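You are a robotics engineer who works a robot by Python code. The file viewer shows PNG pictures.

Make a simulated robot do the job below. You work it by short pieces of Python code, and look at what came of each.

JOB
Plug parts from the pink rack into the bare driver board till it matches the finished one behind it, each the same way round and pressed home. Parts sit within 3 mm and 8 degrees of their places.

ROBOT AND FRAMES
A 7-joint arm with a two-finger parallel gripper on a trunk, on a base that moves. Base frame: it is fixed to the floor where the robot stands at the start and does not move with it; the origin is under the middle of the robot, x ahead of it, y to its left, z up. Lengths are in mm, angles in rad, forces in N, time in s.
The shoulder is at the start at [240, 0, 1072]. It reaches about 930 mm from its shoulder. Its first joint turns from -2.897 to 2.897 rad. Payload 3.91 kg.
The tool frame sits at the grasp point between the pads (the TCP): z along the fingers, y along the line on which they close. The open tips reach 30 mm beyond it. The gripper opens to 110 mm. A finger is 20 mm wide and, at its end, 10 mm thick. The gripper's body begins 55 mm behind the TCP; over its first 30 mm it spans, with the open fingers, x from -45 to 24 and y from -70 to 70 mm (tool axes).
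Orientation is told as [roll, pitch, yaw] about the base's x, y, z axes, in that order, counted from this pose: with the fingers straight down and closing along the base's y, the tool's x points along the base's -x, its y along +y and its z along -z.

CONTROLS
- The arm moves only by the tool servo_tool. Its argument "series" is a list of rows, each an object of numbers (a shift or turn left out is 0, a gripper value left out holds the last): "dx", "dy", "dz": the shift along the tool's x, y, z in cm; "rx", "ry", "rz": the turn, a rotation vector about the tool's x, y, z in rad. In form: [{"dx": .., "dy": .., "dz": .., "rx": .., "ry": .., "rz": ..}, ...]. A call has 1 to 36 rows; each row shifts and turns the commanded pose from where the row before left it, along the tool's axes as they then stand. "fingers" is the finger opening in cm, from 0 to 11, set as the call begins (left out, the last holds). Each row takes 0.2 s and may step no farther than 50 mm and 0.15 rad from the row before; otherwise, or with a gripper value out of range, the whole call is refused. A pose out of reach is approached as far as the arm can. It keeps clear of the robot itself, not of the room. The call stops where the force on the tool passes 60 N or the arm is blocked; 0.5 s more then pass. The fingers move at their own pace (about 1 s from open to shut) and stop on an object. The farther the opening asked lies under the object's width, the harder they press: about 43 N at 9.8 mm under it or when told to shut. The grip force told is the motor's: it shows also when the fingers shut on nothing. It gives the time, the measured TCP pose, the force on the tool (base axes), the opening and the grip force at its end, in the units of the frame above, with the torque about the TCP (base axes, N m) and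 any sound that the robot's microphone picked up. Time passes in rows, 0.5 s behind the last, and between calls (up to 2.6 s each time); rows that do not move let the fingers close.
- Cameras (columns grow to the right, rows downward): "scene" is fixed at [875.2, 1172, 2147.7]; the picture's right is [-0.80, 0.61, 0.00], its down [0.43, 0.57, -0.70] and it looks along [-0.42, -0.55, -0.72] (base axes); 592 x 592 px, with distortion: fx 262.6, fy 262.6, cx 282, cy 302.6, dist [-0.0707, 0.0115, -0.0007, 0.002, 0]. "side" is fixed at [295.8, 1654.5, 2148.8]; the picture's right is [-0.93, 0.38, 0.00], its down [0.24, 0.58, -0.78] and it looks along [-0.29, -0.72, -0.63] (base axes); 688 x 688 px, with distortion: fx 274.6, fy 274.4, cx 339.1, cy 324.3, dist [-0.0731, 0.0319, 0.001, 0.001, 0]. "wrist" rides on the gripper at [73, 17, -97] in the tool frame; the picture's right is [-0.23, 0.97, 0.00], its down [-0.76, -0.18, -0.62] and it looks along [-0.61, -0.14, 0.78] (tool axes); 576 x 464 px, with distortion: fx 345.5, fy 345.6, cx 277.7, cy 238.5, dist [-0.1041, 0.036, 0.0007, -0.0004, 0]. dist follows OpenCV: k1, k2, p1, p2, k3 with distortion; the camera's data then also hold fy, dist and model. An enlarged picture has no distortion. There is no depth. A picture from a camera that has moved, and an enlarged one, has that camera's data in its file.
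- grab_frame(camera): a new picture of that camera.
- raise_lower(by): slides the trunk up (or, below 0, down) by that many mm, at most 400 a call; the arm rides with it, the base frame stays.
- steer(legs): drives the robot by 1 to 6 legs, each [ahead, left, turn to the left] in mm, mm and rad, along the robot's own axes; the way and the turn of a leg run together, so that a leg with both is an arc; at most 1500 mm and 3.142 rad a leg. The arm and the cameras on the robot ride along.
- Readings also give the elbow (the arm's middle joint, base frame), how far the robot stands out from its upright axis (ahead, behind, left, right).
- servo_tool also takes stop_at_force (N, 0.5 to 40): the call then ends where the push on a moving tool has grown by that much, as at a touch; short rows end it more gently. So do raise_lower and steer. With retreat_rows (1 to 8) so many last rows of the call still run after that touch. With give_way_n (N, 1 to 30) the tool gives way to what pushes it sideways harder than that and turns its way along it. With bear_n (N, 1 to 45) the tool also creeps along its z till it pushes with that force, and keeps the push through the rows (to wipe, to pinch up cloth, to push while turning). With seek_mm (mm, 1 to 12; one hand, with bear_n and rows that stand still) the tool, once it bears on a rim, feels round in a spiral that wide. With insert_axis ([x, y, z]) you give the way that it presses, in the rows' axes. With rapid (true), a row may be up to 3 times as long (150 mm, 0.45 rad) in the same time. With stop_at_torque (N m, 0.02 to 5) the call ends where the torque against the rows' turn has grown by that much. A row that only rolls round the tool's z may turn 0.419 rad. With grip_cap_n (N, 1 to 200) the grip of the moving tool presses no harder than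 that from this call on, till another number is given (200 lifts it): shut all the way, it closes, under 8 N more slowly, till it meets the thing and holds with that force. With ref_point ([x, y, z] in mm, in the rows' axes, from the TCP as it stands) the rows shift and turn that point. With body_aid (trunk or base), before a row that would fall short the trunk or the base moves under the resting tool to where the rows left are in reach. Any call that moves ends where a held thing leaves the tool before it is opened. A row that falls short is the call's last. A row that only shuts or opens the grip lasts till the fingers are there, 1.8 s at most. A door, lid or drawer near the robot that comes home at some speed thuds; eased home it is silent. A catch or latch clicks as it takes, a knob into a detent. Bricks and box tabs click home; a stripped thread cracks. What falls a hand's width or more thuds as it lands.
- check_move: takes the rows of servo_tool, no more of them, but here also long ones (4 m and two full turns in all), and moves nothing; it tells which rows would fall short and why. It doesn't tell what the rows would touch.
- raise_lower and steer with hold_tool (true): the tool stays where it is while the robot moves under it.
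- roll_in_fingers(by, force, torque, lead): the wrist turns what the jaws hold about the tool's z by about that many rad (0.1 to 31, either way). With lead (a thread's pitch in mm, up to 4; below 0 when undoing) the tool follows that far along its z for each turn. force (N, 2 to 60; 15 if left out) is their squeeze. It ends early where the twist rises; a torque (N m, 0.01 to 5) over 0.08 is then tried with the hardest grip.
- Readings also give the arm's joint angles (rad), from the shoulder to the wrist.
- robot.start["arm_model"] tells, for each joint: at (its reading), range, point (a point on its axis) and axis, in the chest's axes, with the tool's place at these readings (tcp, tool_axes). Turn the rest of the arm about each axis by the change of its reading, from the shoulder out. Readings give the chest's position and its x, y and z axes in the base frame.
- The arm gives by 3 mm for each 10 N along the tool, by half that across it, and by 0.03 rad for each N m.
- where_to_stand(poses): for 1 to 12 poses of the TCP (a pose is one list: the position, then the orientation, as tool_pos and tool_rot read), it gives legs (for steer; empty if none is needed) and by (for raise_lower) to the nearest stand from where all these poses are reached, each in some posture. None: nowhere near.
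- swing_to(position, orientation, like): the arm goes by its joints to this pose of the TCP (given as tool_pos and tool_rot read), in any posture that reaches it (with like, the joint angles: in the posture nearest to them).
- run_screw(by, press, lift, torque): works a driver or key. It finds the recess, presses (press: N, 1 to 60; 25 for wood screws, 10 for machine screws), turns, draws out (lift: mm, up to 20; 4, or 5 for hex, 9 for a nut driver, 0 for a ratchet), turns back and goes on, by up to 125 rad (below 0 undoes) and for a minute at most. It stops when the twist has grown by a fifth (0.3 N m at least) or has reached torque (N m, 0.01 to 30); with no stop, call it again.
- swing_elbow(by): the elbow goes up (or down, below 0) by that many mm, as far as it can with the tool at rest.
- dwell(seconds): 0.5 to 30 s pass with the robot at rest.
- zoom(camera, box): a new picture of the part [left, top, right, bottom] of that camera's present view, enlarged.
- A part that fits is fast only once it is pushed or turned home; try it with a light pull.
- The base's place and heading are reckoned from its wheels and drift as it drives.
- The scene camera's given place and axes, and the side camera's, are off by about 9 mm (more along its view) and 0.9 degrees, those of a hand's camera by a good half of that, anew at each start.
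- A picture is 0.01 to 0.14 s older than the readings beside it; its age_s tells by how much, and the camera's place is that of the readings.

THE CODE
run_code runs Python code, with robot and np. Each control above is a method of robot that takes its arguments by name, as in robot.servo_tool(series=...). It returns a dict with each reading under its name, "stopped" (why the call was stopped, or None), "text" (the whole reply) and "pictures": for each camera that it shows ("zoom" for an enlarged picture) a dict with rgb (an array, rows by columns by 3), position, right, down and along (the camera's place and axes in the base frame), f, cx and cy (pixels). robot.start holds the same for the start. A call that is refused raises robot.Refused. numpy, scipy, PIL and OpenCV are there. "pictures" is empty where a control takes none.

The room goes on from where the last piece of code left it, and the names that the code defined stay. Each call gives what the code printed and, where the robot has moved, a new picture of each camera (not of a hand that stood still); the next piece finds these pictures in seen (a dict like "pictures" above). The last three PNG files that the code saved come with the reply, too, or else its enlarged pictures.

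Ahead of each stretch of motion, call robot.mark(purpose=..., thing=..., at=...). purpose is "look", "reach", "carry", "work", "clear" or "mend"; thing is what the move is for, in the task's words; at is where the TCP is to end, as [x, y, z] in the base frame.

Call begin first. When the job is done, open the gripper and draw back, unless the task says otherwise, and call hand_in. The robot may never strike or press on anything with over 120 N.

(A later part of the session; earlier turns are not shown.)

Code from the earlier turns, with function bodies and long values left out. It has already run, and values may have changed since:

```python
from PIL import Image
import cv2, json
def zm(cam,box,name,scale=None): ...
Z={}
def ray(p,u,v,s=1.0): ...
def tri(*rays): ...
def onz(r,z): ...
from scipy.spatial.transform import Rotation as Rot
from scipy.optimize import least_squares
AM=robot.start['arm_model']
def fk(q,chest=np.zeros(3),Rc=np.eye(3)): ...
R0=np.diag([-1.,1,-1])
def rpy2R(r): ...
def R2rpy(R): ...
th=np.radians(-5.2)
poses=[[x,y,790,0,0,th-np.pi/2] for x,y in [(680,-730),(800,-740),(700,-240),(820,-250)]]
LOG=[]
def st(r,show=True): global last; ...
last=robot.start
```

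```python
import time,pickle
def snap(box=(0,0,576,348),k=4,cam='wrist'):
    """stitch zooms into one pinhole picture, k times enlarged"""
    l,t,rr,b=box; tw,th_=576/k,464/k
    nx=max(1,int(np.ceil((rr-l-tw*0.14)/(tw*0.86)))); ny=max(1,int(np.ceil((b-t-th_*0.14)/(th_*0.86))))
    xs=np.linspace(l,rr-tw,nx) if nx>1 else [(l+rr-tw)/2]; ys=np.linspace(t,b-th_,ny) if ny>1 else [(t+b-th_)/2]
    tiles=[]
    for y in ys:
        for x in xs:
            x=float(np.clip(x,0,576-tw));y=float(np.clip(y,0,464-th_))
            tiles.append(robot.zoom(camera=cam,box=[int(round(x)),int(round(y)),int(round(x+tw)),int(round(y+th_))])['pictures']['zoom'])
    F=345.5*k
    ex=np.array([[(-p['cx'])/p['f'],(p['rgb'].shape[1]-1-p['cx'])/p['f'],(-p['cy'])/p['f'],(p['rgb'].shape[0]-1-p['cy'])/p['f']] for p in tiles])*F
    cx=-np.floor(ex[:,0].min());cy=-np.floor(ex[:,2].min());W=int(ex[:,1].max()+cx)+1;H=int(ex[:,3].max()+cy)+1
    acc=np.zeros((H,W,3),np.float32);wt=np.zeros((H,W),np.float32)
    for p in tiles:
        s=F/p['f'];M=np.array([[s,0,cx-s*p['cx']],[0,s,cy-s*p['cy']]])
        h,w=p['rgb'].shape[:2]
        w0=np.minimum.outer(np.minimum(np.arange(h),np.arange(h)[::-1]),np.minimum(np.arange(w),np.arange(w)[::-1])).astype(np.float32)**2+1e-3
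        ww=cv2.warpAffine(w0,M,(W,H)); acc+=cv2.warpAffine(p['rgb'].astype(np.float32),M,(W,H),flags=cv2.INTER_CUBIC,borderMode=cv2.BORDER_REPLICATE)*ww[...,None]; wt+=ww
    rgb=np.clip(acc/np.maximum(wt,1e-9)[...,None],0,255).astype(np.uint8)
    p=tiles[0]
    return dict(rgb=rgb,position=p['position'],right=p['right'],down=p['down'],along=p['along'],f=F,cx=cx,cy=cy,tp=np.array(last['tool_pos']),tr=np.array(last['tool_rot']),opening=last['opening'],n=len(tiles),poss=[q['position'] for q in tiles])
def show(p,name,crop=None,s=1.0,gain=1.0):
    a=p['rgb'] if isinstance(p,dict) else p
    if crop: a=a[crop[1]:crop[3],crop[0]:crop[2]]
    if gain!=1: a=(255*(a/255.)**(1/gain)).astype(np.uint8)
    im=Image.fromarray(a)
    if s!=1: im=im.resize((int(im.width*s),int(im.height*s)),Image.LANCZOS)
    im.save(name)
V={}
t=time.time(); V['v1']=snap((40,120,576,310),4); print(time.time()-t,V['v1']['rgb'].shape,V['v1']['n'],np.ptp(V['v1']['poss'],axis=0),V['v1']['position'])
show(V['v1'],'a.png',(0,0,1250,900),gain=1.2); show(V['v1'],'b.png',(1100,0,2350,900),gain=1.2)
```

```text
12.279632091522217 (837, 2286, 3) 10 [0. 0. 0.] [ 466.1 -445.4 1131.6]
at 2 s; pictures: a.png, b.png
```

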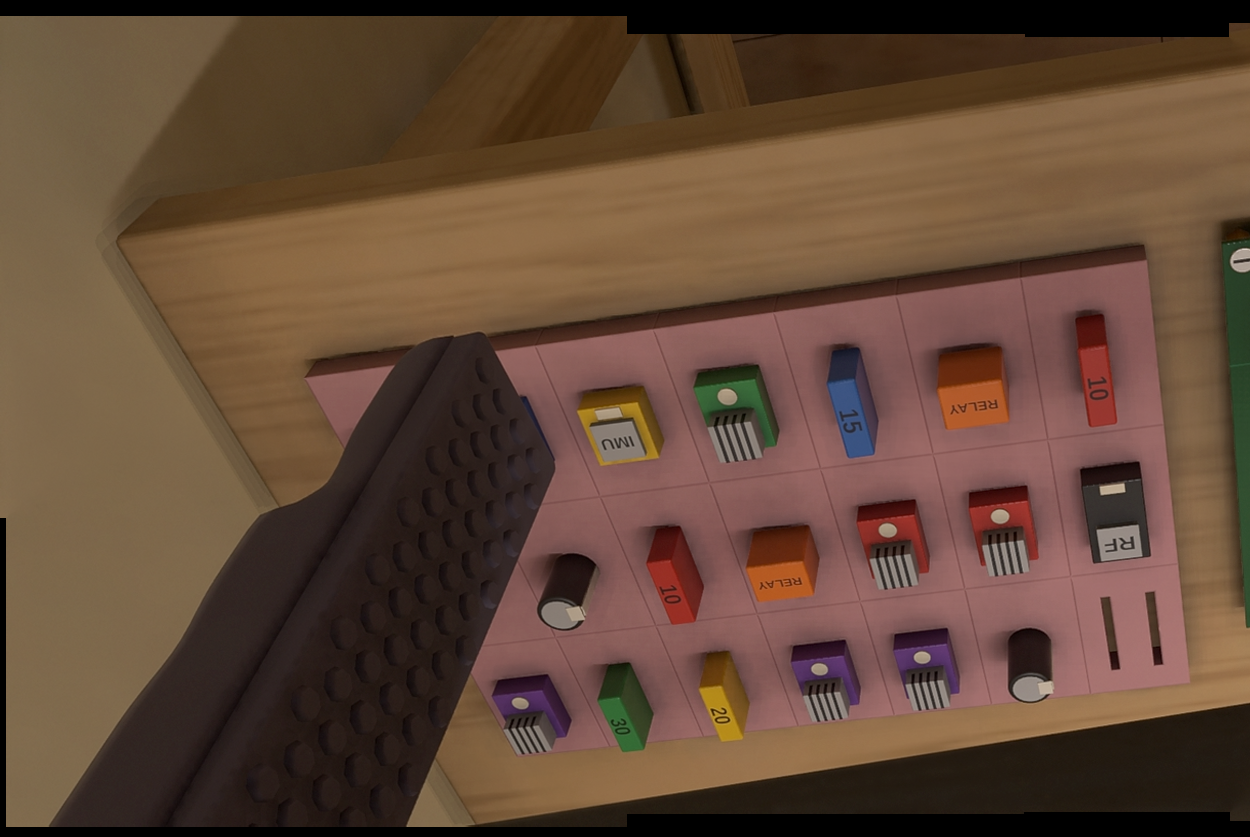

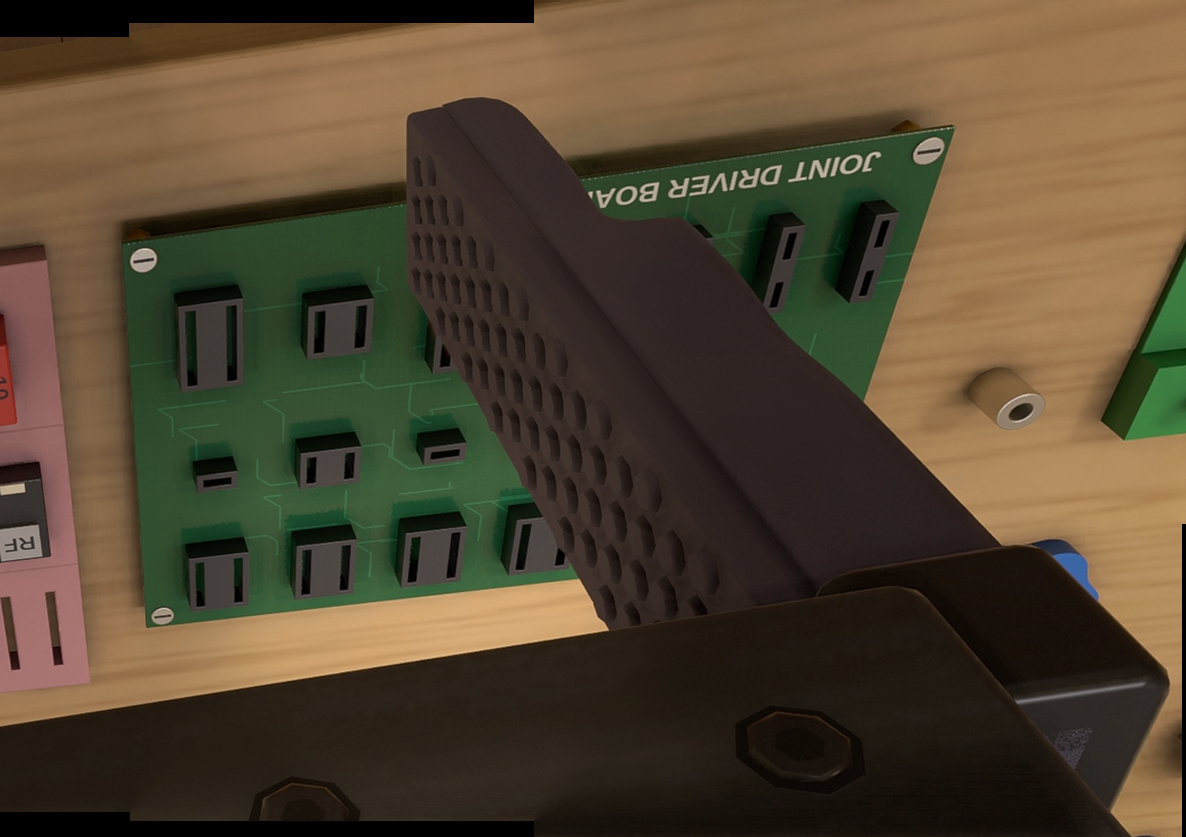

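```python
obs={'A':[('s_bare',1.6,(585,157)),('d_rack',1.4,(677,628)),('v1',1,(1243.5,260))],
'B':[('s_bare',1.6,(155,321)),('d_rack',1.4,(285,701)),('v1',1,(1262.5,616))],
'D':[('s_bare',1.6,(792,558)),('d_bare',1.4,(643,591)),('v1',1,(2028.5,151))],
'C':[('s_bare',1.6,(339,746)),('d_bare',1.4,(221,676))],
'r1':[('s_rack',1.6,(603,127)),('d_rack',1.4,(722,241)),('v1',1,(305,377))],
'r3':[('s_rack',1.6,(299,735)),('d_rack',1.4,(209,684)),('v1',1,(1189,682))],
'r4':[('s_rack',1.6,(820,535)),('d_rack',1.4,(694,594)),('v1',1,(1146,260))],
'r2':[('s_rack',1.6,(114,298)),('d_rack',1.4,(279,317))],
'tc':[('s_rack',1.6,(710,50)),('d_rack',1.4,(852,193)),('v1',1,(117,240))],
'f1':[('s_fin',1.6,(691,82)),('d_fin',1.4,(842,176))],'f2':[('s_fin',1.6,(741,716)),('d_fin',1.4,(565,714))],'f3':[('s_fin',1.6,(204,887)),('d_fin',1.4,(79,753))],
'ctag':[('s_cpu',1,(319,253)),('d_cpu',1,(379,329))],'clab':[('s_cpu',1,(242,296)),('d_cpu',1,(297,352))],'sheet':[('s_cpu',1,(161,106)),('d_cpu',1,(349,180))]}
ALL={**Z,**V}
names=list(obs)
def cr(x,key,s,px):
    o,d=ray(ALL[key],*px,s); i={'s':0,'d':1,'v':2}[key[0]]
    return o+x[6*i+3:6*i+6],Rot.from_rotvec(x[6*i:6*i+3]).apply(d)
def res(x):
    out=[x[0:3]/0.009,x[3:6]/6,x[6:9]/0.009,x[9:12]/6,x[12:15]/0.005,x[15:18]/3.5];P={}
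    for j,n in enumerate(names):
        X=x[18+3*j:21+3*j];P[n]=X
        for key,s,px in obs[n]:
            o,d=cr(x,key,s,px); out.append(np.cross(X-o,d)/0.3)
    zb=P['A'][2]
    out.append(np.array([P[k][2]-zb for k in ['B','C','D','f1','f2','f3']])/0.5); out.append(np.array([P[k][2]-P['r1'][2] for k in ['r2','r3','r4']])/0.5)
    return np.concatenate(out)
x0=np.r_[np.zeros(18),np.concatenate([tri(*[ray(ALL[k],*p,s) for k,s,p in obs[n]])[0] for n in names])]
sol=least_squares(res,x0); XC=sol.x; print(sol.cost,XC[:18]*np.array(([1000]*3+[1]*3)*3))
PW={n:XC[18+3*j:21+3*j] for j,n in enumerate(names)}
for n in names: print(n,PW[n])
zt=PW['tc'][2]
for px in [(100,0),(165,330),(217,590)]: print('back edge',onz(cr(XC,'s_cpu',1,px),zt))
for px in [(213,297),(316,236),(333,267),(230,327)]: print('cpu top',onz(cr(XC,'s_cpu',1,px),PW['ctag'][2]))
```

```text
23.021527145412747 [ -3.45   3.35   2.83   1.74   4.74   3.14   0.31 -11.74  -1.26   1.42  -3.45  -5.57  -0.81  -0.6    1.79  -1.08  -0.44   0.83]
A [ 669.24 -421.66  766.55]
B [ 812.98 -432.36  766.43]
D [ 685.06 -204.34  766.42]
C [ 828.75 -215.    766.26]
r1 [ 645.56 -715.39  762.76]
r3 [ 842.62 -462.33  762.53]
r4 [ 663.71 -449.24  762.87]
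r2 [ 824.24 -728.54  762.68]
tc [ 593.71 -752.86  751.16]
f1 [904.28 115.1  766.51]
f2 [968.13 323.47 766.68]
f3 [1105.76  281.24  766.7 ]
ctag [1168.71  -94.71  771.92]
clab [1200.27  -90.75  773.52]
sheet [1211.17 -236.35  754.73]
back edge [1221.83 -321.3   751.16]
back edge [1236.38 -113.53  751.16]
back edge [1246.18   30.34  751.16]
cpu top [1210.83  -99.24  771.92]
cpu top [1167.66 -104.59  771.92]
cpu top [1165.56  -83.55  771.92]
cpu top [1208.36  -79.04  771.92]
at 2 s; pictures: none, as the robot has not moved
```

```python
def pose(r=None):
    r=r or last; return np.array(r['tool_pos'],float),np.array(r['tool_rot'],float)
def path(p0,e0,wps,v=200.,w=0.65,rad=25.,ease=True):
    """wps: list of (pos, euler); rounded corners, eased ends; euler angles are unwrapped by the caller"""
    P=[np.r_[p0,e0]]+[np.r_[p,e] for p,e in wps]; P=np.array(P,float)
    T=[max(np.linalg.norm(b[:3]-a[:3])/v,np.linalg.norm(b[3:]-a[3:])/w,1e-6) for a,b in zip(P[:-1],P[1:])]
    D=[P[0]]
    for i in range(1,len(P)-1):
        ra=min(0.45,rad/v/T[i-1]); rb=min(0.45,rad/v/T[i])
        a=P[i]+(P[i-1]-P[i])*ra; b=P[i]+(P[i+1]-P[i])*rb
        for s in np.linspace(0,1,9): D.append((1-s)**2*a+2*s*(1-s)*P[i]+s*s*b)
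    D.append(P[-1]); D=np.array(D)
    tt=np.r_[0,np.cumsum([max(np.linalg.norm(b[:3]-a[:3])/v,np.linalg.norm(b[3:]-a[3:])/w,1e-9) for a,b in zip(D[:-1],D[1:])])]
    n=max(1,int(np.ceil(tt[-1]/0.2)))
    if ease:
        wts=np.array([0.5]+[1]*max(0,n-1)+[0.6,0.25]) if n>1 else np.array([0.65,0.35])
    else: wts=np.ones(n)
    s=np.cumsum(wts)/wts.sum()*tt[-1]
    return np.array([[np.interp(x,tt,D[:,k]) for k in range(6)] for x in s])
def torows(p0,e0,Q):
    rows=[];p=np.array(p0,float);R=rpy2R(e0)
    for q in Q:
        Rn=rpy2R(q[3:]);d=R.T@(q[:3]-p)/10;rv=Rot.from_matrix(R.T@Rn).as_rotvec()
        rows.append(dict(dx=float(d[0]),dy=float(d[1]),dz=float(d[2]),rx=float(rv[0]),ry=float(rv[1]),rz=float(rv[2])));p=q[:3];R=Rn
    return rows
def brief(r):
    extra=[l for l in r['text'].split('\n') if not l.startswith(('clock','tool_pos','tool_rot','wrist_force','ft_torque','opening','grip_force','joint angles','elbow','trunk','robot x','stands out','chest'))]
    print('t',r['clock'],'pos',r['tool_pos'],'rot',r['tool_rot'],'F',r['wrist_force'],'T',r['ft_torque'],'open',r['opening'],r['grip_force'],'q',r['joint angles'],'stop:',r['stopped'],extra)
def plan(wps,start=None,**kw):
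    p0,e0=start or pose()
    e0=e0.copy(); 
    return torows(p0,e0,path(p0,e0,wps,**kw))
def go(rows,**kw):
    r=st(robot.servo_tool(series=rows,**kw),False); brief(r); return r
g1=(np.array([1075,-100,880.]),np.array([0,-0.21,0.10]))
rows=plan([g1]); print(len(rows))
print(robot.check_move(series=rows)['text'])
print(robot.check_move(series=plan([g1,(np.array([1182,-92,792.]),np.array([0,-0.21,0.12]))]))['text'])
```

```text
19
every row is in reach
every row is in reach
at 2 s; pictures: scene, wrist, side
```

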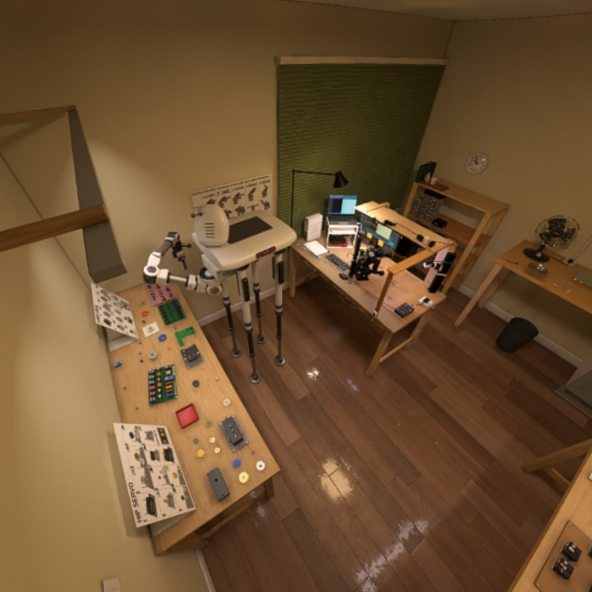

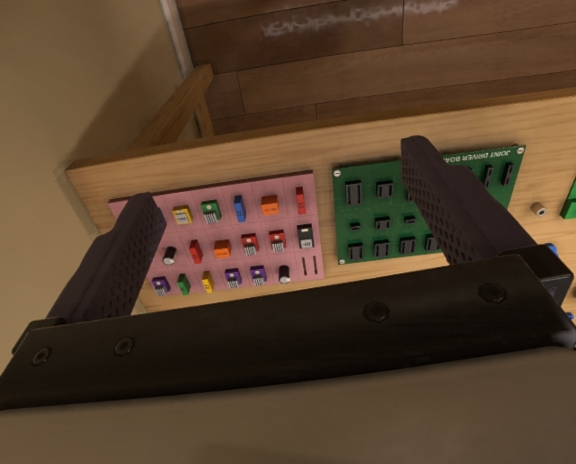

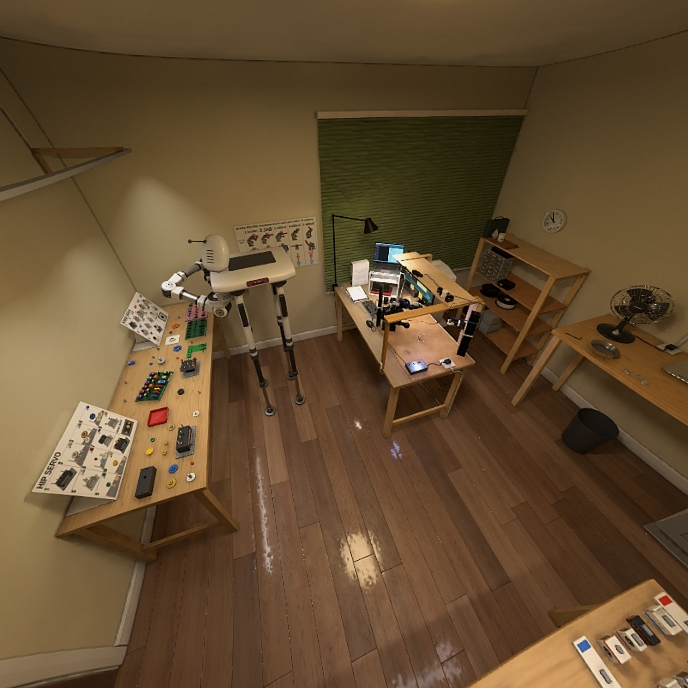

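```python
robot.mark(purpose='reach',thing='CPU module on the bench',at=[1182,-92,792])
r=go(rows,fingers=3.8)
V['v2']=snap((100,0,470,300),4); show(V['v2'],'a.png',gain=1.2); print(V['v2']['rgb'].shape)
```

```text
t 6.4 pos [1075.5, -99.9, 879.8] rot [-0.002, -0.205, 0.102] F [0.5, -0.1, -1.0] T [0.0, 0.04, -0.02] open 37.8 0.0 q [-0.702, 1.581, 1.564, 1.597, 1.733, 1.464, 2.135] stop: None ["joints allow a turn about the tool's z of: [0.873, -5.411]"]
(1278, 1612, 3)
at 6 s; pictures: scene, wrist, side, a.png
```

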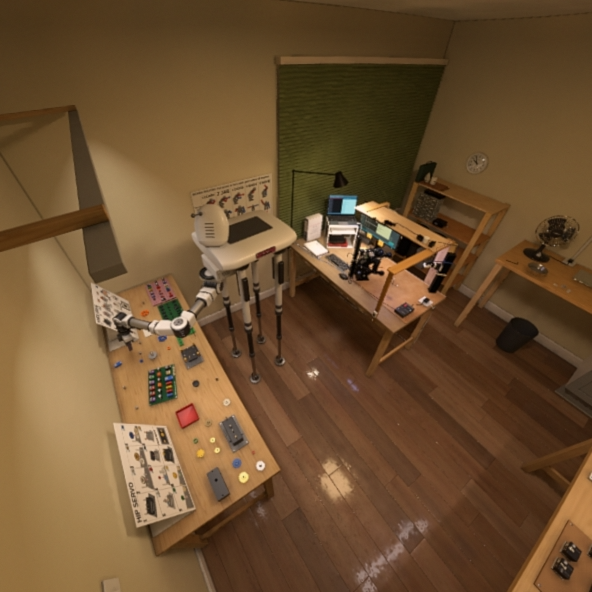

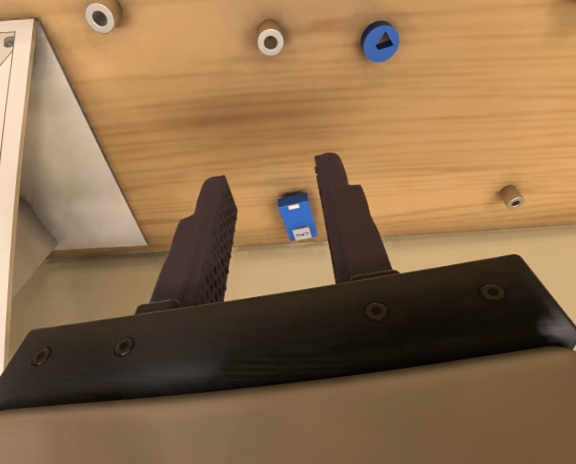

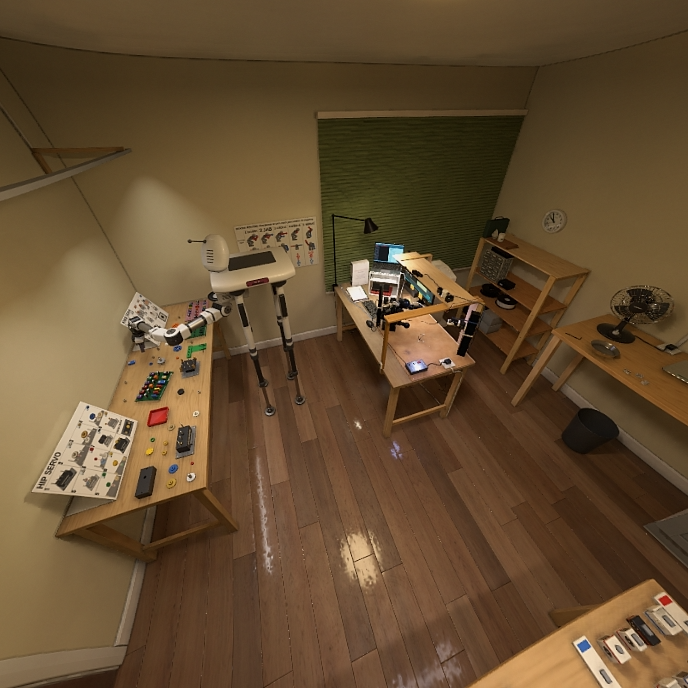

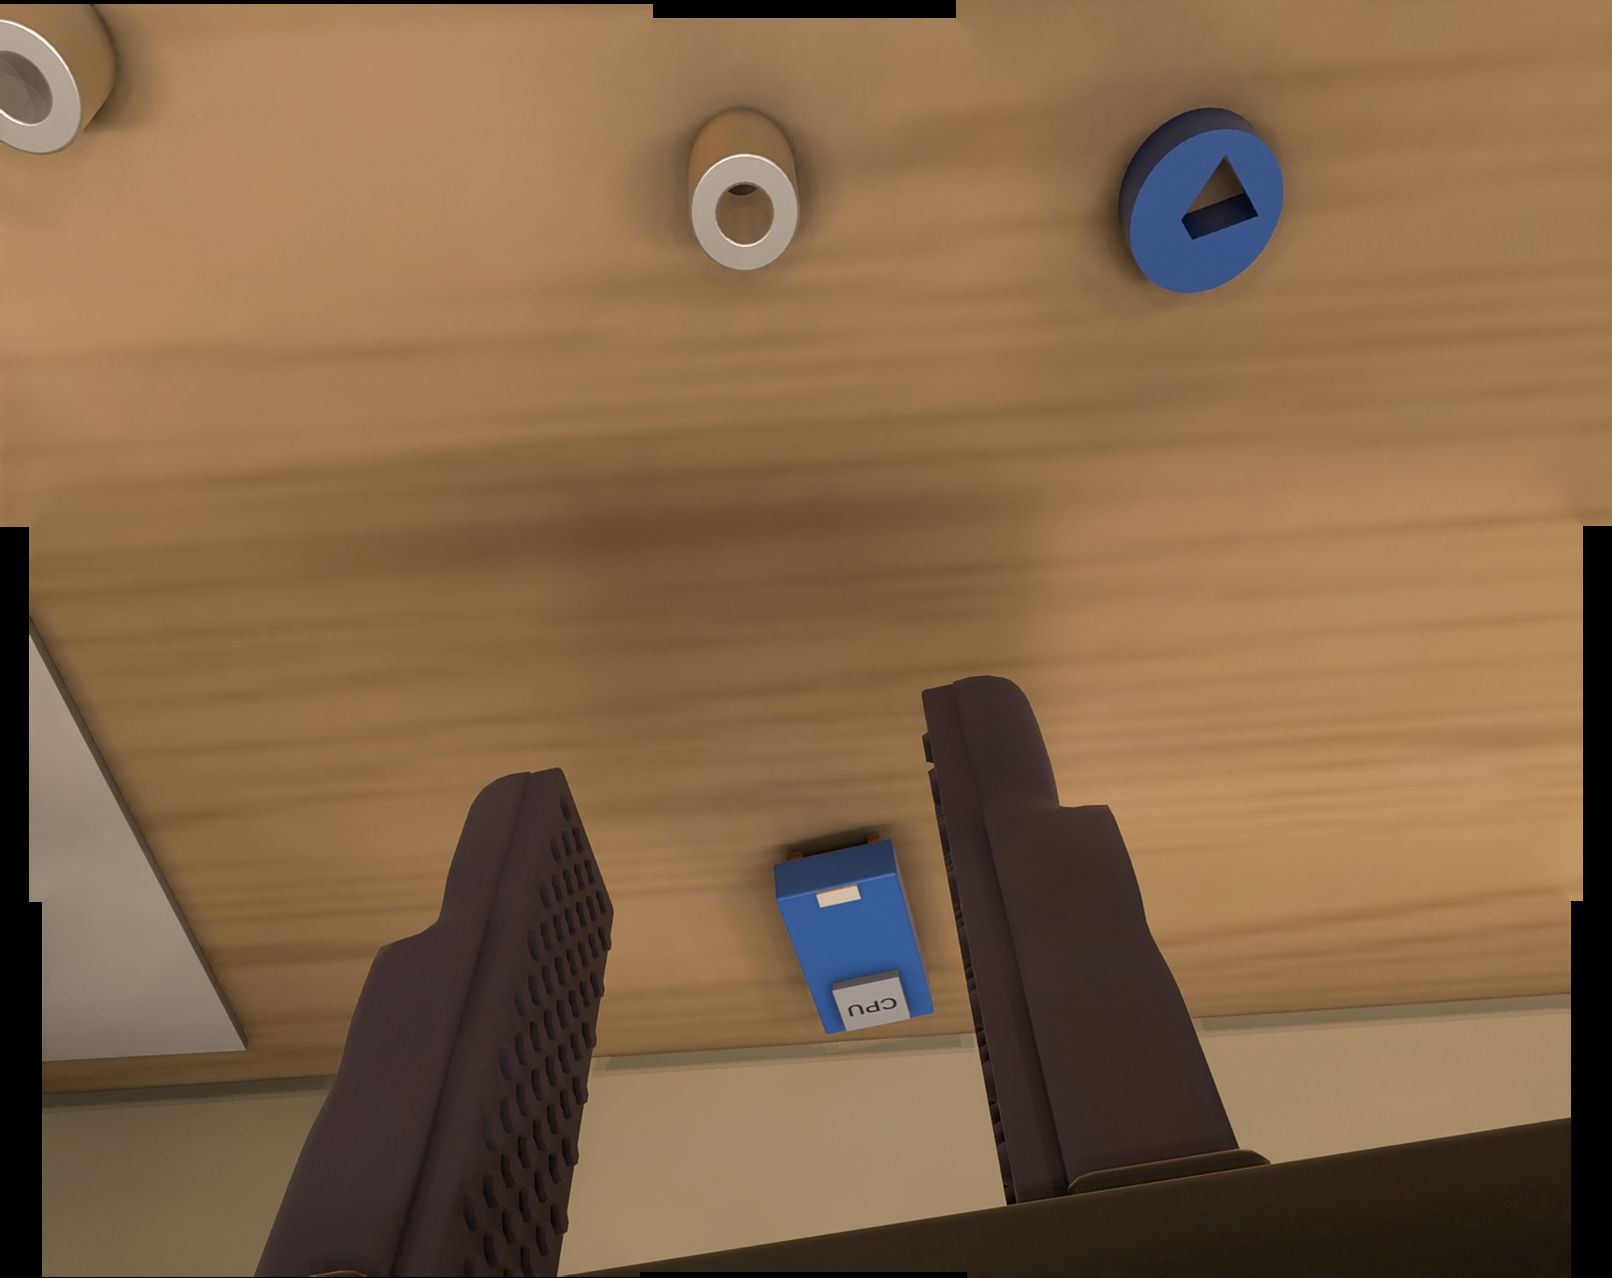

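```python
def camR(p): 
    M=np.array([p['right'],p['down'],p['along']]).T; u,_,vt=np.linalg.svd(M); return u@vt
for p in [V['v1'],V['v2']]:
    Rt=rpy2R(p['tr']); print(Rt.T@(p['position']-p['tp']),(Rt.T@camR(p)).round(4).tolist())
# nominal mount: looks at a point on the tool's z axis, picture's right is level
a=np.array([-0.6073,-0.1414,0.7817]);a/=np.linalg.norm(a); rgt=np.array([a[1],-a[0],0]);rgt/=np.linalg.norm(rgt); RTC=np.array([rgt,np.cross(a,rgt),a]).T; PTC=np.array([73.2,17.05,-97.3]); print(RTC.round(4))
def pcam(p,X): # X in camera axes
    return np.stack([p['cx']+p['f']*X[...,0]/X[...,2],p['cy']+p['f']*X[...,1]/X[...,2]],-1)
FO=[('v1',(10,-1),(486,333)),('v1',(-10,-1),(555,467)),('v1',(10,1),(1507,116)),('v1',(-10,1),(1510,290)),('v2',(10,-1),(561,768)),('v2',(-10,-1),(613,911)),('v2',(10,1),(922,691))]
def fres(x):
    Rm=RTC@Rot.from_rotvec(x[:3]).as_matrix();pm=PTC+x[3:6];o=[]
    for k,(fx,sg),px in FO:
        X=np.array([fx*(1+x[7]/10),sg*(V[k]['opening']/2+x[6]),30.]);o.append((pcam(V[k],Rm.T@(X-pm))-px)/2)
    return np.r_[np.concatenate(o),x[:3]/0.006,x[3:6]/3.5,x[6]/0.7,x[7]/0.7]
s=least_squares(fres,np.zeros(8));print(s.x*[1000,1000,1000,1,1,1,1,1],s.fun*2); HE=s.x[:6].copy()
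print(np.sqrt(np.diag(np.linalg.inv(s.jac.T@s.jac)))*[1000,1000,1000,1,1,1,1,1])
def toolof(p):
    Rt=camR(p)@RTC.T; return np.array(p['position'])-Rt@PTC,Rt
def camof(p,he=None):
    he=HE if he is None else he
    t,Rt=p.get('fix') or toolof(p); return t+Rt@(PTC+he[3:6]),Rt@RTC@Rot.from_rotvec(he[:3]).as_matrix()
def wray(p,u,v,he=None):
    o,Rc=camof(p,he);d=Rc@np.array([(u-p['cx'])/p['f'],(v-p['cy'])/p['f'],1]);return o,d/np.linalg.norm(d)
def wproj(p,X,he=None):
    o,Rc=camof(p,he);return pcam(p,(np.asarray(X,float)-o)@Rc)
for z in (764,767,770):
    c=np.array([onz(wray(V['v2'],*px),z) for px in [(777,898),(895,873),(933,1012),(827,1034)]]);print(z,c.mean(0),np.linalg.norm(c[0]-c[1]),np.linalg.norm(c[1]-c[2]),np.linalg.norm(c[2]-c[3]),np.linalg.norm(c[3]-c[0]),np.arctan2(*(c[2]+c[3]-c[0]-c[1])[1::-1]))
print([onz(wray(V['v2'],*px),750) for px in [(600,1057),(1570,993),(247,1049)]])
```

```text
[ 73.1   17.   -98.32] [[-0.2282, -0.7616, -0.6065], [0.9736, -0.1787, -0.142], [-0.0002, -0.6229, 0.7823]]
[ 72.97  17.7  -97.84] [[-0.2284, -0.7603, -0.6081], [0.9736, -0.1798, -0.1408], [-0.0023, -0.6242, 0.7813]]
[[-0.23 -0.76 -0.61]
 [ 0.97 -0.18 -0.14]
 [ 0.   -0.62  0.78]]
[-0.28 -1.28 -5.64  1.18  2.29 -6.74  0.78 -0.24] [-2.65 -2.32  1.55  0.77  1.36  1.55 -1.35 -4.07  0.4  -0.38  1.32  2.81 -0.49  1.75 -0.09 -0.43 -1.88  0.67  1.31 -3.85  2.24 -0.68]
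[5.58 4.61 2.08 0.84 0.77 0.75 0.2  0.11]
764 [1203.8   -89.39  764.  ] 24.862520558881318 45.89874945958832 25.022984546184716 46.405893597361114 0.13536806653357122
767 [1200.49  -89.39  767.  ] 24.495196054483994 45.220630949529244 24.6532893105307 45.72028242505891 0.13536806653357075
770 [1197.19  -89.39  770.  ] 24.12787155008669 44.54251243947039 24.283594074876685 45.03467125275671 0.13536806653357109
[array([1244.96, -156.4 ,  750.  ]), array([1261.33,   84.59,  750.  ]), array([1227.08, -240.24,  750.  ])]
at 6 s; pictures: none, as the robot has not moved
```

```python
cmd=g1
g2=(np.array([1188,-90.6,822.]),np.array([0,-0.21,0.135]))
rows=plan([(np.array([1170,-92,850.]),np.array([0,-0.21,0.13])),g2],start=cmd,v=150); print(len(rows))
r=go(rows); cmd=g2
V['v3']=snap((150,20,420,300),4); show(V['v3'],'a.png',gain=1.2); print(V['v3']['rgb'].shape, toolof(V['v3'])[0],R2rpy(toolof(V['v3'])[1])*1000)
```

```text
7
t 8.1 pos [1187.4, -91.7, 821.7] rot [0.005, -0.211, 0.136] F [0.0, 0.3, 0.6] T [0.05, -0.01, -0.02] open 37.8 0.0 q [-0.431, 1.506, 1.609, 1.0, 1.747, 1.347, 2.412] stop: None ["joints allow a turn about the tool's z of: [0.524, -5.585]"]
(1175, 1166, 3) [1188.01  -89.57  823.28] [   3.97 -211.56  133.48]
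at 8 s; pictures: scene, wrist, side, a.png
```

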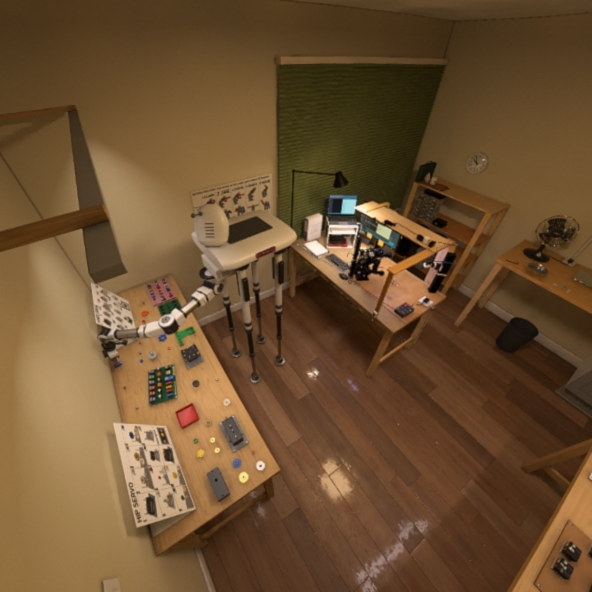

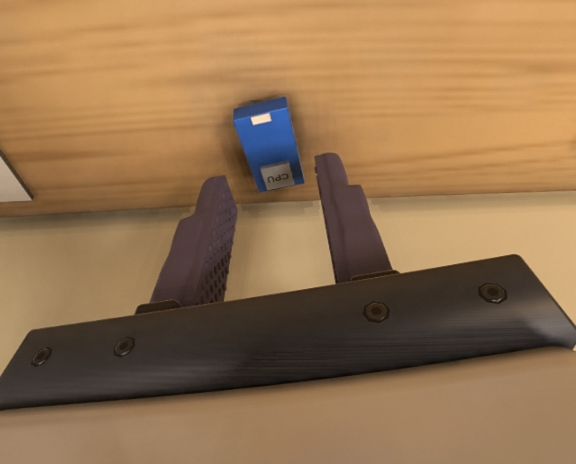

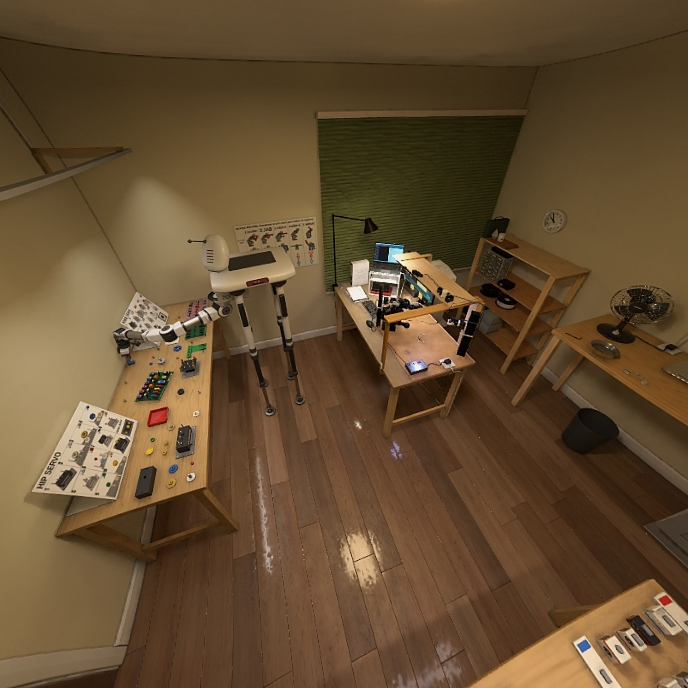

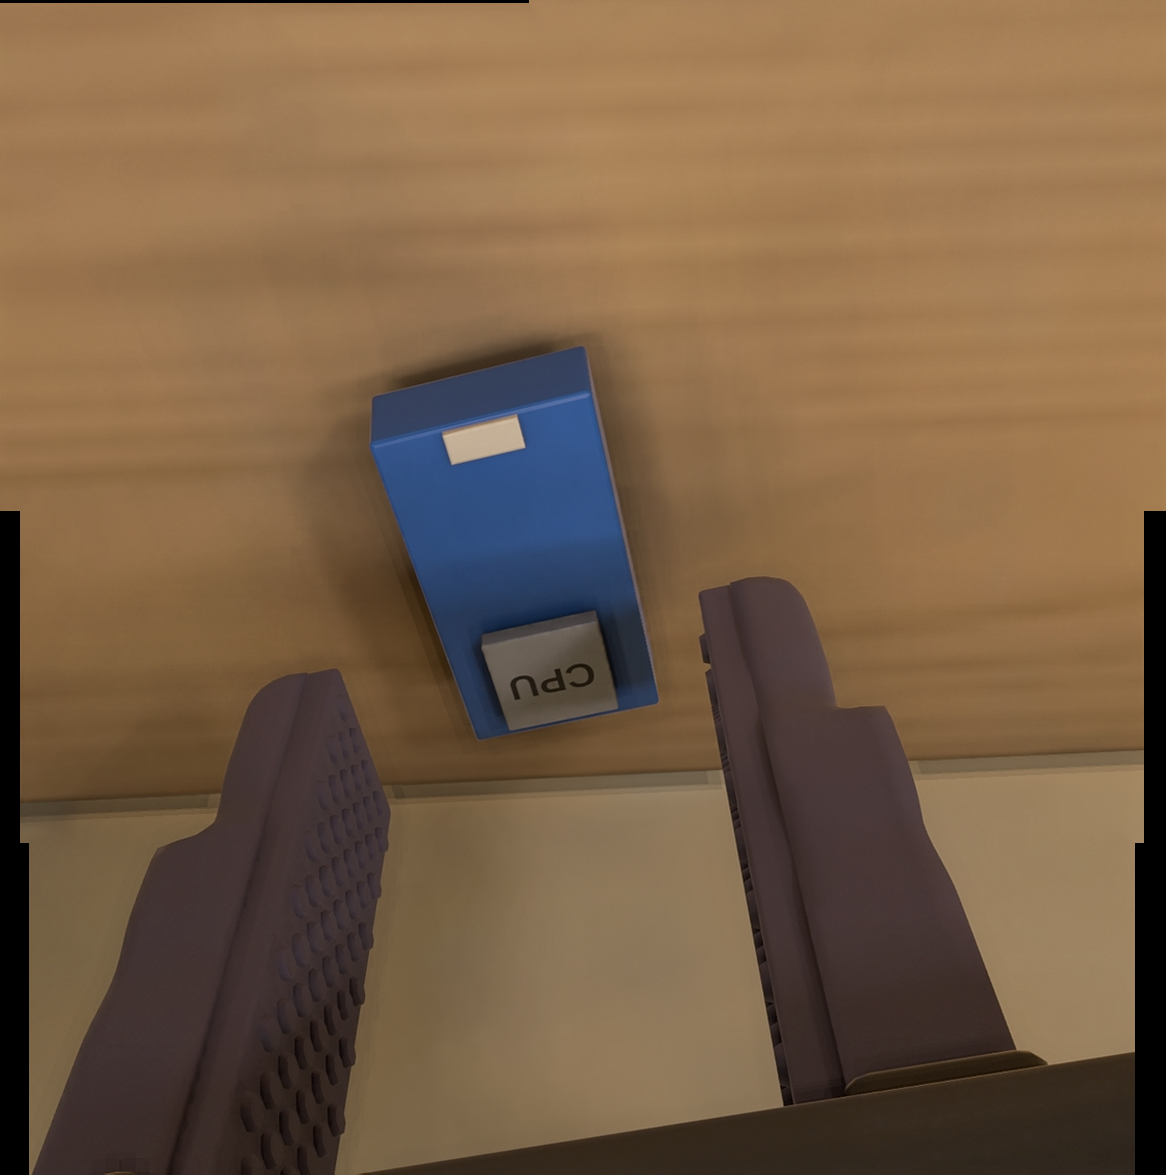

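```python
pp={'t1':((777,898),(372,446)),'t2':((895,873),(591,393)),'t3':((933,1012),(658,702)),'t4':((827,1034),(478,740)),'b1':((775,865),(373,398)),'b2':((892,840),(584,346)),'l1':((834,989),(483,645)),'l2':((899,977),(598,621)),'l3':((910,1018),(618,710)),'l4':((845,1030),(509,729))}
T={}
for k,(a,b) in pp.items():
    T[k],e=tri(wray(V['v2'],*a),wray(V['v3'],*b));print(k,T[k],np.round(e,2))
print(np.linalg.norm(T['t1']-T['t2']),np.linalg.norm(T['t2']-T['t3']),np.mean([T[k] for k in ['t1','t2','t3','t4']],0))
# single view, box model
def boxres(x,p,pts,L=44):
    c=x[:3];R=Rot.from_euler('z',x[3]).as_matrix();W,H=x[4:6]
    M={'t1':(-L/2,-W/2,0),'t2':(-L/2,W/2,0),'t3':(L/2,W/2,0),'t4':(L/2,-W/2,0),'b1':(-L/2,-W/2,-H),'b2':(-L/2,W/2,-H)}
    return np.concatenate([wproj(p,c+R@np.array(M[k]))-pts[k] for k in M])
for i,k in enumerate(['v2','v3']):
    s=least_squares(boxres,[1197,-89,770,0.13,24,10],args=(V[k],{a:b[i] for a,b in pp.items()}));print(k,s.x,s.x[3]*1000,s.fun)
```

```text
t1 [1172.01 -103.74  774.44] [0.31 0.31]
t2 [1167.73  -80.17  775.79] [0.54 0.54]
t3 [1211.63  -74.26  774.94] [0.48 0.48]
t4 [1216.29  -97.92  773.88] [0.29 0.29]
b1 [1171.24 -103.74  765.94] [0.24 0.24]
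b2 [1167.12  -80.11  767.21] [0.32 0.32]
l1 [1198.44  -95.02  776.62] [0.25 0.25]
l2 [1195.41  -81.16  778.01] [0.43 0.43]
l3 [1211.32  -79.42  776.12] [0.42 0.42]
l4 [1213.06  -93.65  775.93] [0.45 0.45]
23.989284863337407 44.30879309537066 [1191.92  -89.02  774.76]
v2 [1193.41  -89.35  773.43    0.13   23.86    9.37] 133.73137483022276 [ 0.08  0.18  0.73 -0.3   0.17  0.55 -0.17 -0.55  0.08  0.26 -0.9  -0.14]
v3 [1191.83  -88.6   774.7     0.14   24.08    9.79] 137.29773953733996 [-1.37 -0.44 -0.74  0.62  0.78  0.58  0.18 -0.86  0.87 -0.55  0.5   0.57]
at 8 s; pictures: none, as the robot has not moved
```

```python
g3=(cmd[0]+[-2.4,0.1,-26.5],np.array([-0.002,-0.21,0.137]))
r=go(plan([g3],start=cmd,v=70)); cmd=g3
r=go([{}],fingers=0)
V['v4']=snap((170,80,400,300),4); show(V['v4'],'a.png',gain=1.3); print(toolof(V['v4'])[0],R2rpy(toolof(V['v4'])[1])*1000)
```

```text
t 9.4 pos [1186.4, -91.0, 795.5] rot [0.007, -0.211, 0.137] F [-0.4, -1.0, -0.7] T [0.03, 0.02, 0.04] open 37.8 0.0 q [-0.426, 1.473, 1.632, 0.991, 1.765, 1.311, 2.409] stop: None ["joints allow a turn about the tool's z of: [0.524, -5.585]"]
t 10.1 pos [1186.5, -90.8, 795.3] rot [0.001, -0.206, 0.136] F [0.1, 0.5, -0.1] T [-0.02, 0.0, -0.04] open 23.0 42.8 q [-0.426, 1.471, 1.628, 0.986, 1.761, 1.311, 2.414] stop: None ['mean force: [-0.14, -0.02, 0.05]', "joints allow a turn about the tool's z of: [0.524, -5.585]"]
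[1186.79  -90.23  795.31] [   2.28 -207.24  135.14]
at 10 s; pictures: scene, wrist, side, a.png
```

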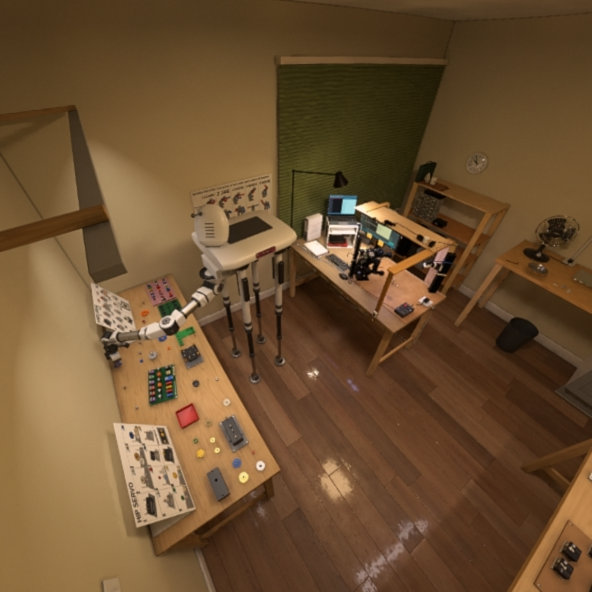

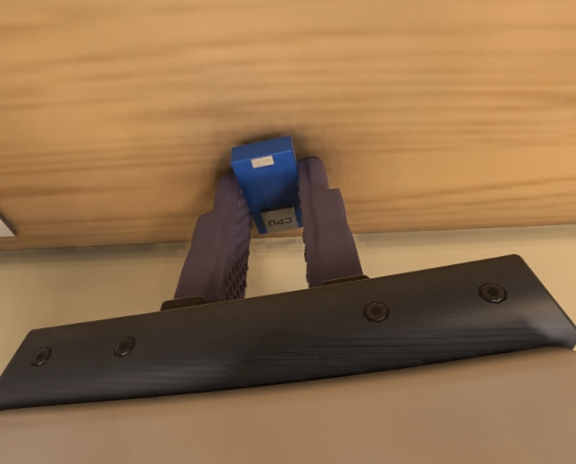

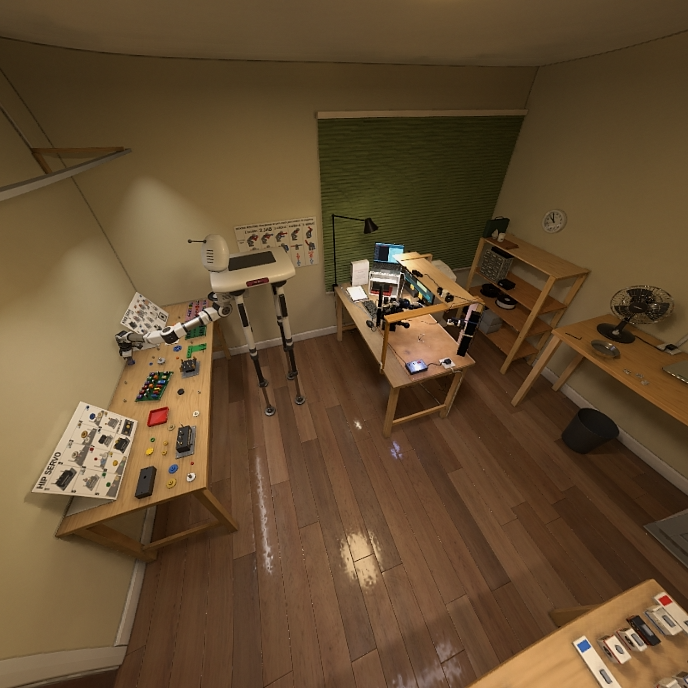

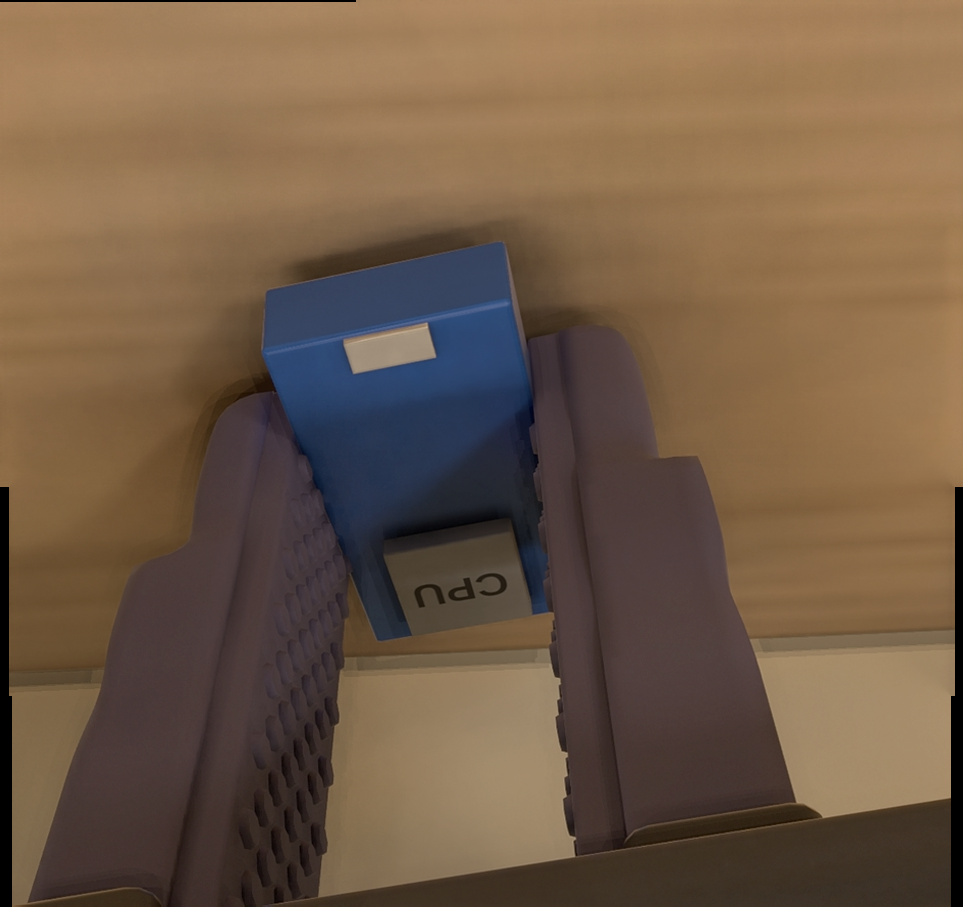

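```python
for px in [(880,485),(872,292),(963,430)]:
    print(px,onz(cr(XC,'d_all',1.4,px),0),onz(cr(XC,'d_all',1.4,px),750))
print('wall foot',[onz(cr(XC,'d_all',1.4,px),0) for px in [(600,520),(860,453)]])
robot.mark(purpose='carry',thing='CPU module',at=[705,-345,815])
g4=(np.array([917,41,900.]),np.array([0,-0.21,0.13]))
rows=plan([(cmd[0]+[-15,-2,70],cmd[1]),g4],start=cmd,v=200,rad=45); print(len(rows))
print(robot.check_move(series=rows)['text'])
```

```text
(880, 485) [-531.47 -513.6     0.  ] [-241.48  243.9   750.  ]
(872, 292) [ -941.22 -1629.16     0.  ] [-507.84 -481.29  750.  ]
(963, 430) [-899.77 -661.92    0.  ] [-480.89  147.48  750.  ]
wall foot [array([ 335.11, -703.49,    0.  ]), array([-528.16, -686.74,    0.  ])]
11
every row is in reach
at 10 s; pictures: scene, wrist, side
```

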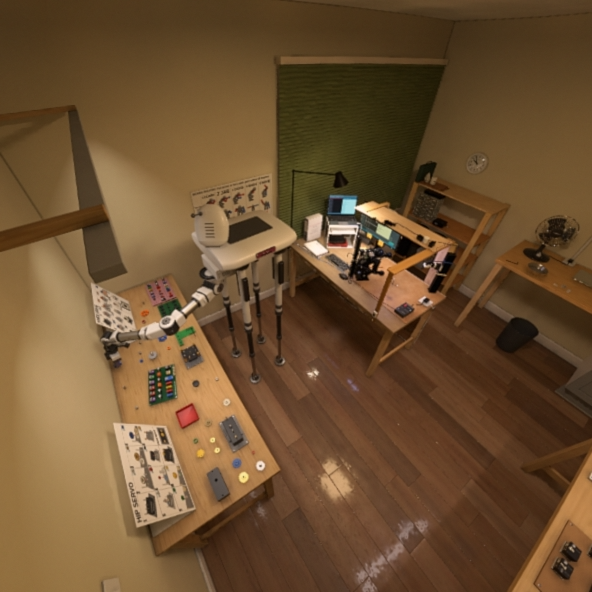

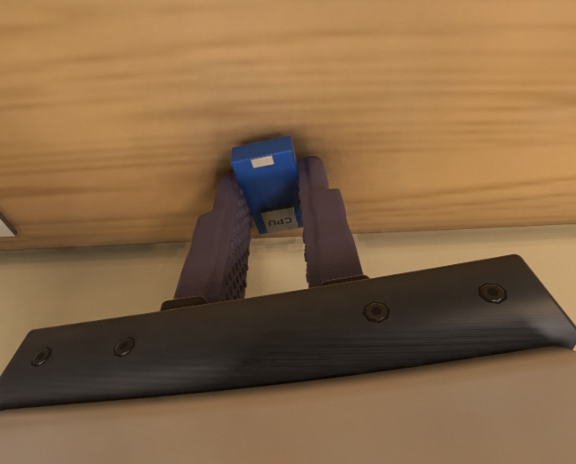

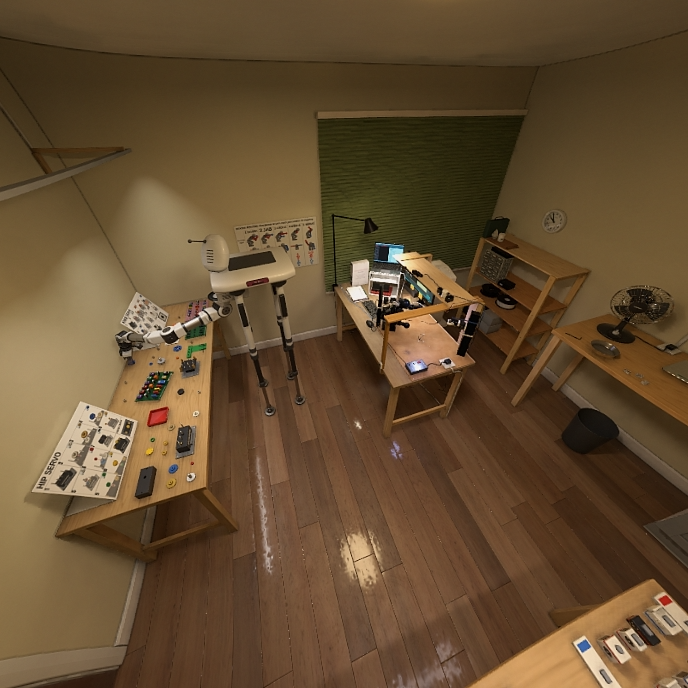

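```python
r=go(rows); cmd=g4
V['v5']=snap((170,0,576,300),4); show(V['v5'],'b.png',gain=1.2)
r=st(robot.steer(legs=[[-206,-268,-0.2]]))
V['v6']=snap((0,0,576,330),4); show(V['v6'],'a.png',gain=1.2,s=0.7); print(V['v6']['rgb'].shape,toolof(V['v6'])[0],R2rpy(toolof(V['v6'])[1])*1000)
```

```text
t 12.8 pos [917.6, 40.6, 899.7] rot [0.0, -0.212, 0.127] F [0.8, -0.3, 0.3] T [0.02, 0.03, -0.03] open 23.0 42.7 q [-1.299, 1.578, 1.522, 2.162, 1.716, 1.492, 2.145] stop: None ["joints allow a turn about the tool's z of: [0.873, -5.236]"]
clock: 15.3
tool_pos: [688.0, -349.7, 900.9]
tool_rot: [0.0, -0.215, -0.08]
wrist_force: [-0.1, 0.3, 0.2]
ft_torque: [0.01, 0.02, 0.0]
opening: 23.0
grip_force: 42.8
joint angles: [-1.299, 1.58, 1.52, 2.162, 1.716, 1.492, 2.145]
elbow: [442.6, -46.9, 1082.9]
trunk travel left (down, up): [-596.0, 86.0]
robot x, y, heading: [11.2, -300.2, -0.209]
stands out: [707.0, 340.0, 403.0, 340.0]
chest position: [147.6, -328.6, 1082.0]
chest axes: [[0.9785, -0.2064, 0.0008], [0.2064, 0.9785, 0.0005], [-0.0008, -0.0003, 1.0]]
(1437, 2501, 3) [ 688.56 -348.    901.23] [   1.45 -212.8   -79.79]
at 15 s; pictures: scene, wrist, side, b.png, a.png
```

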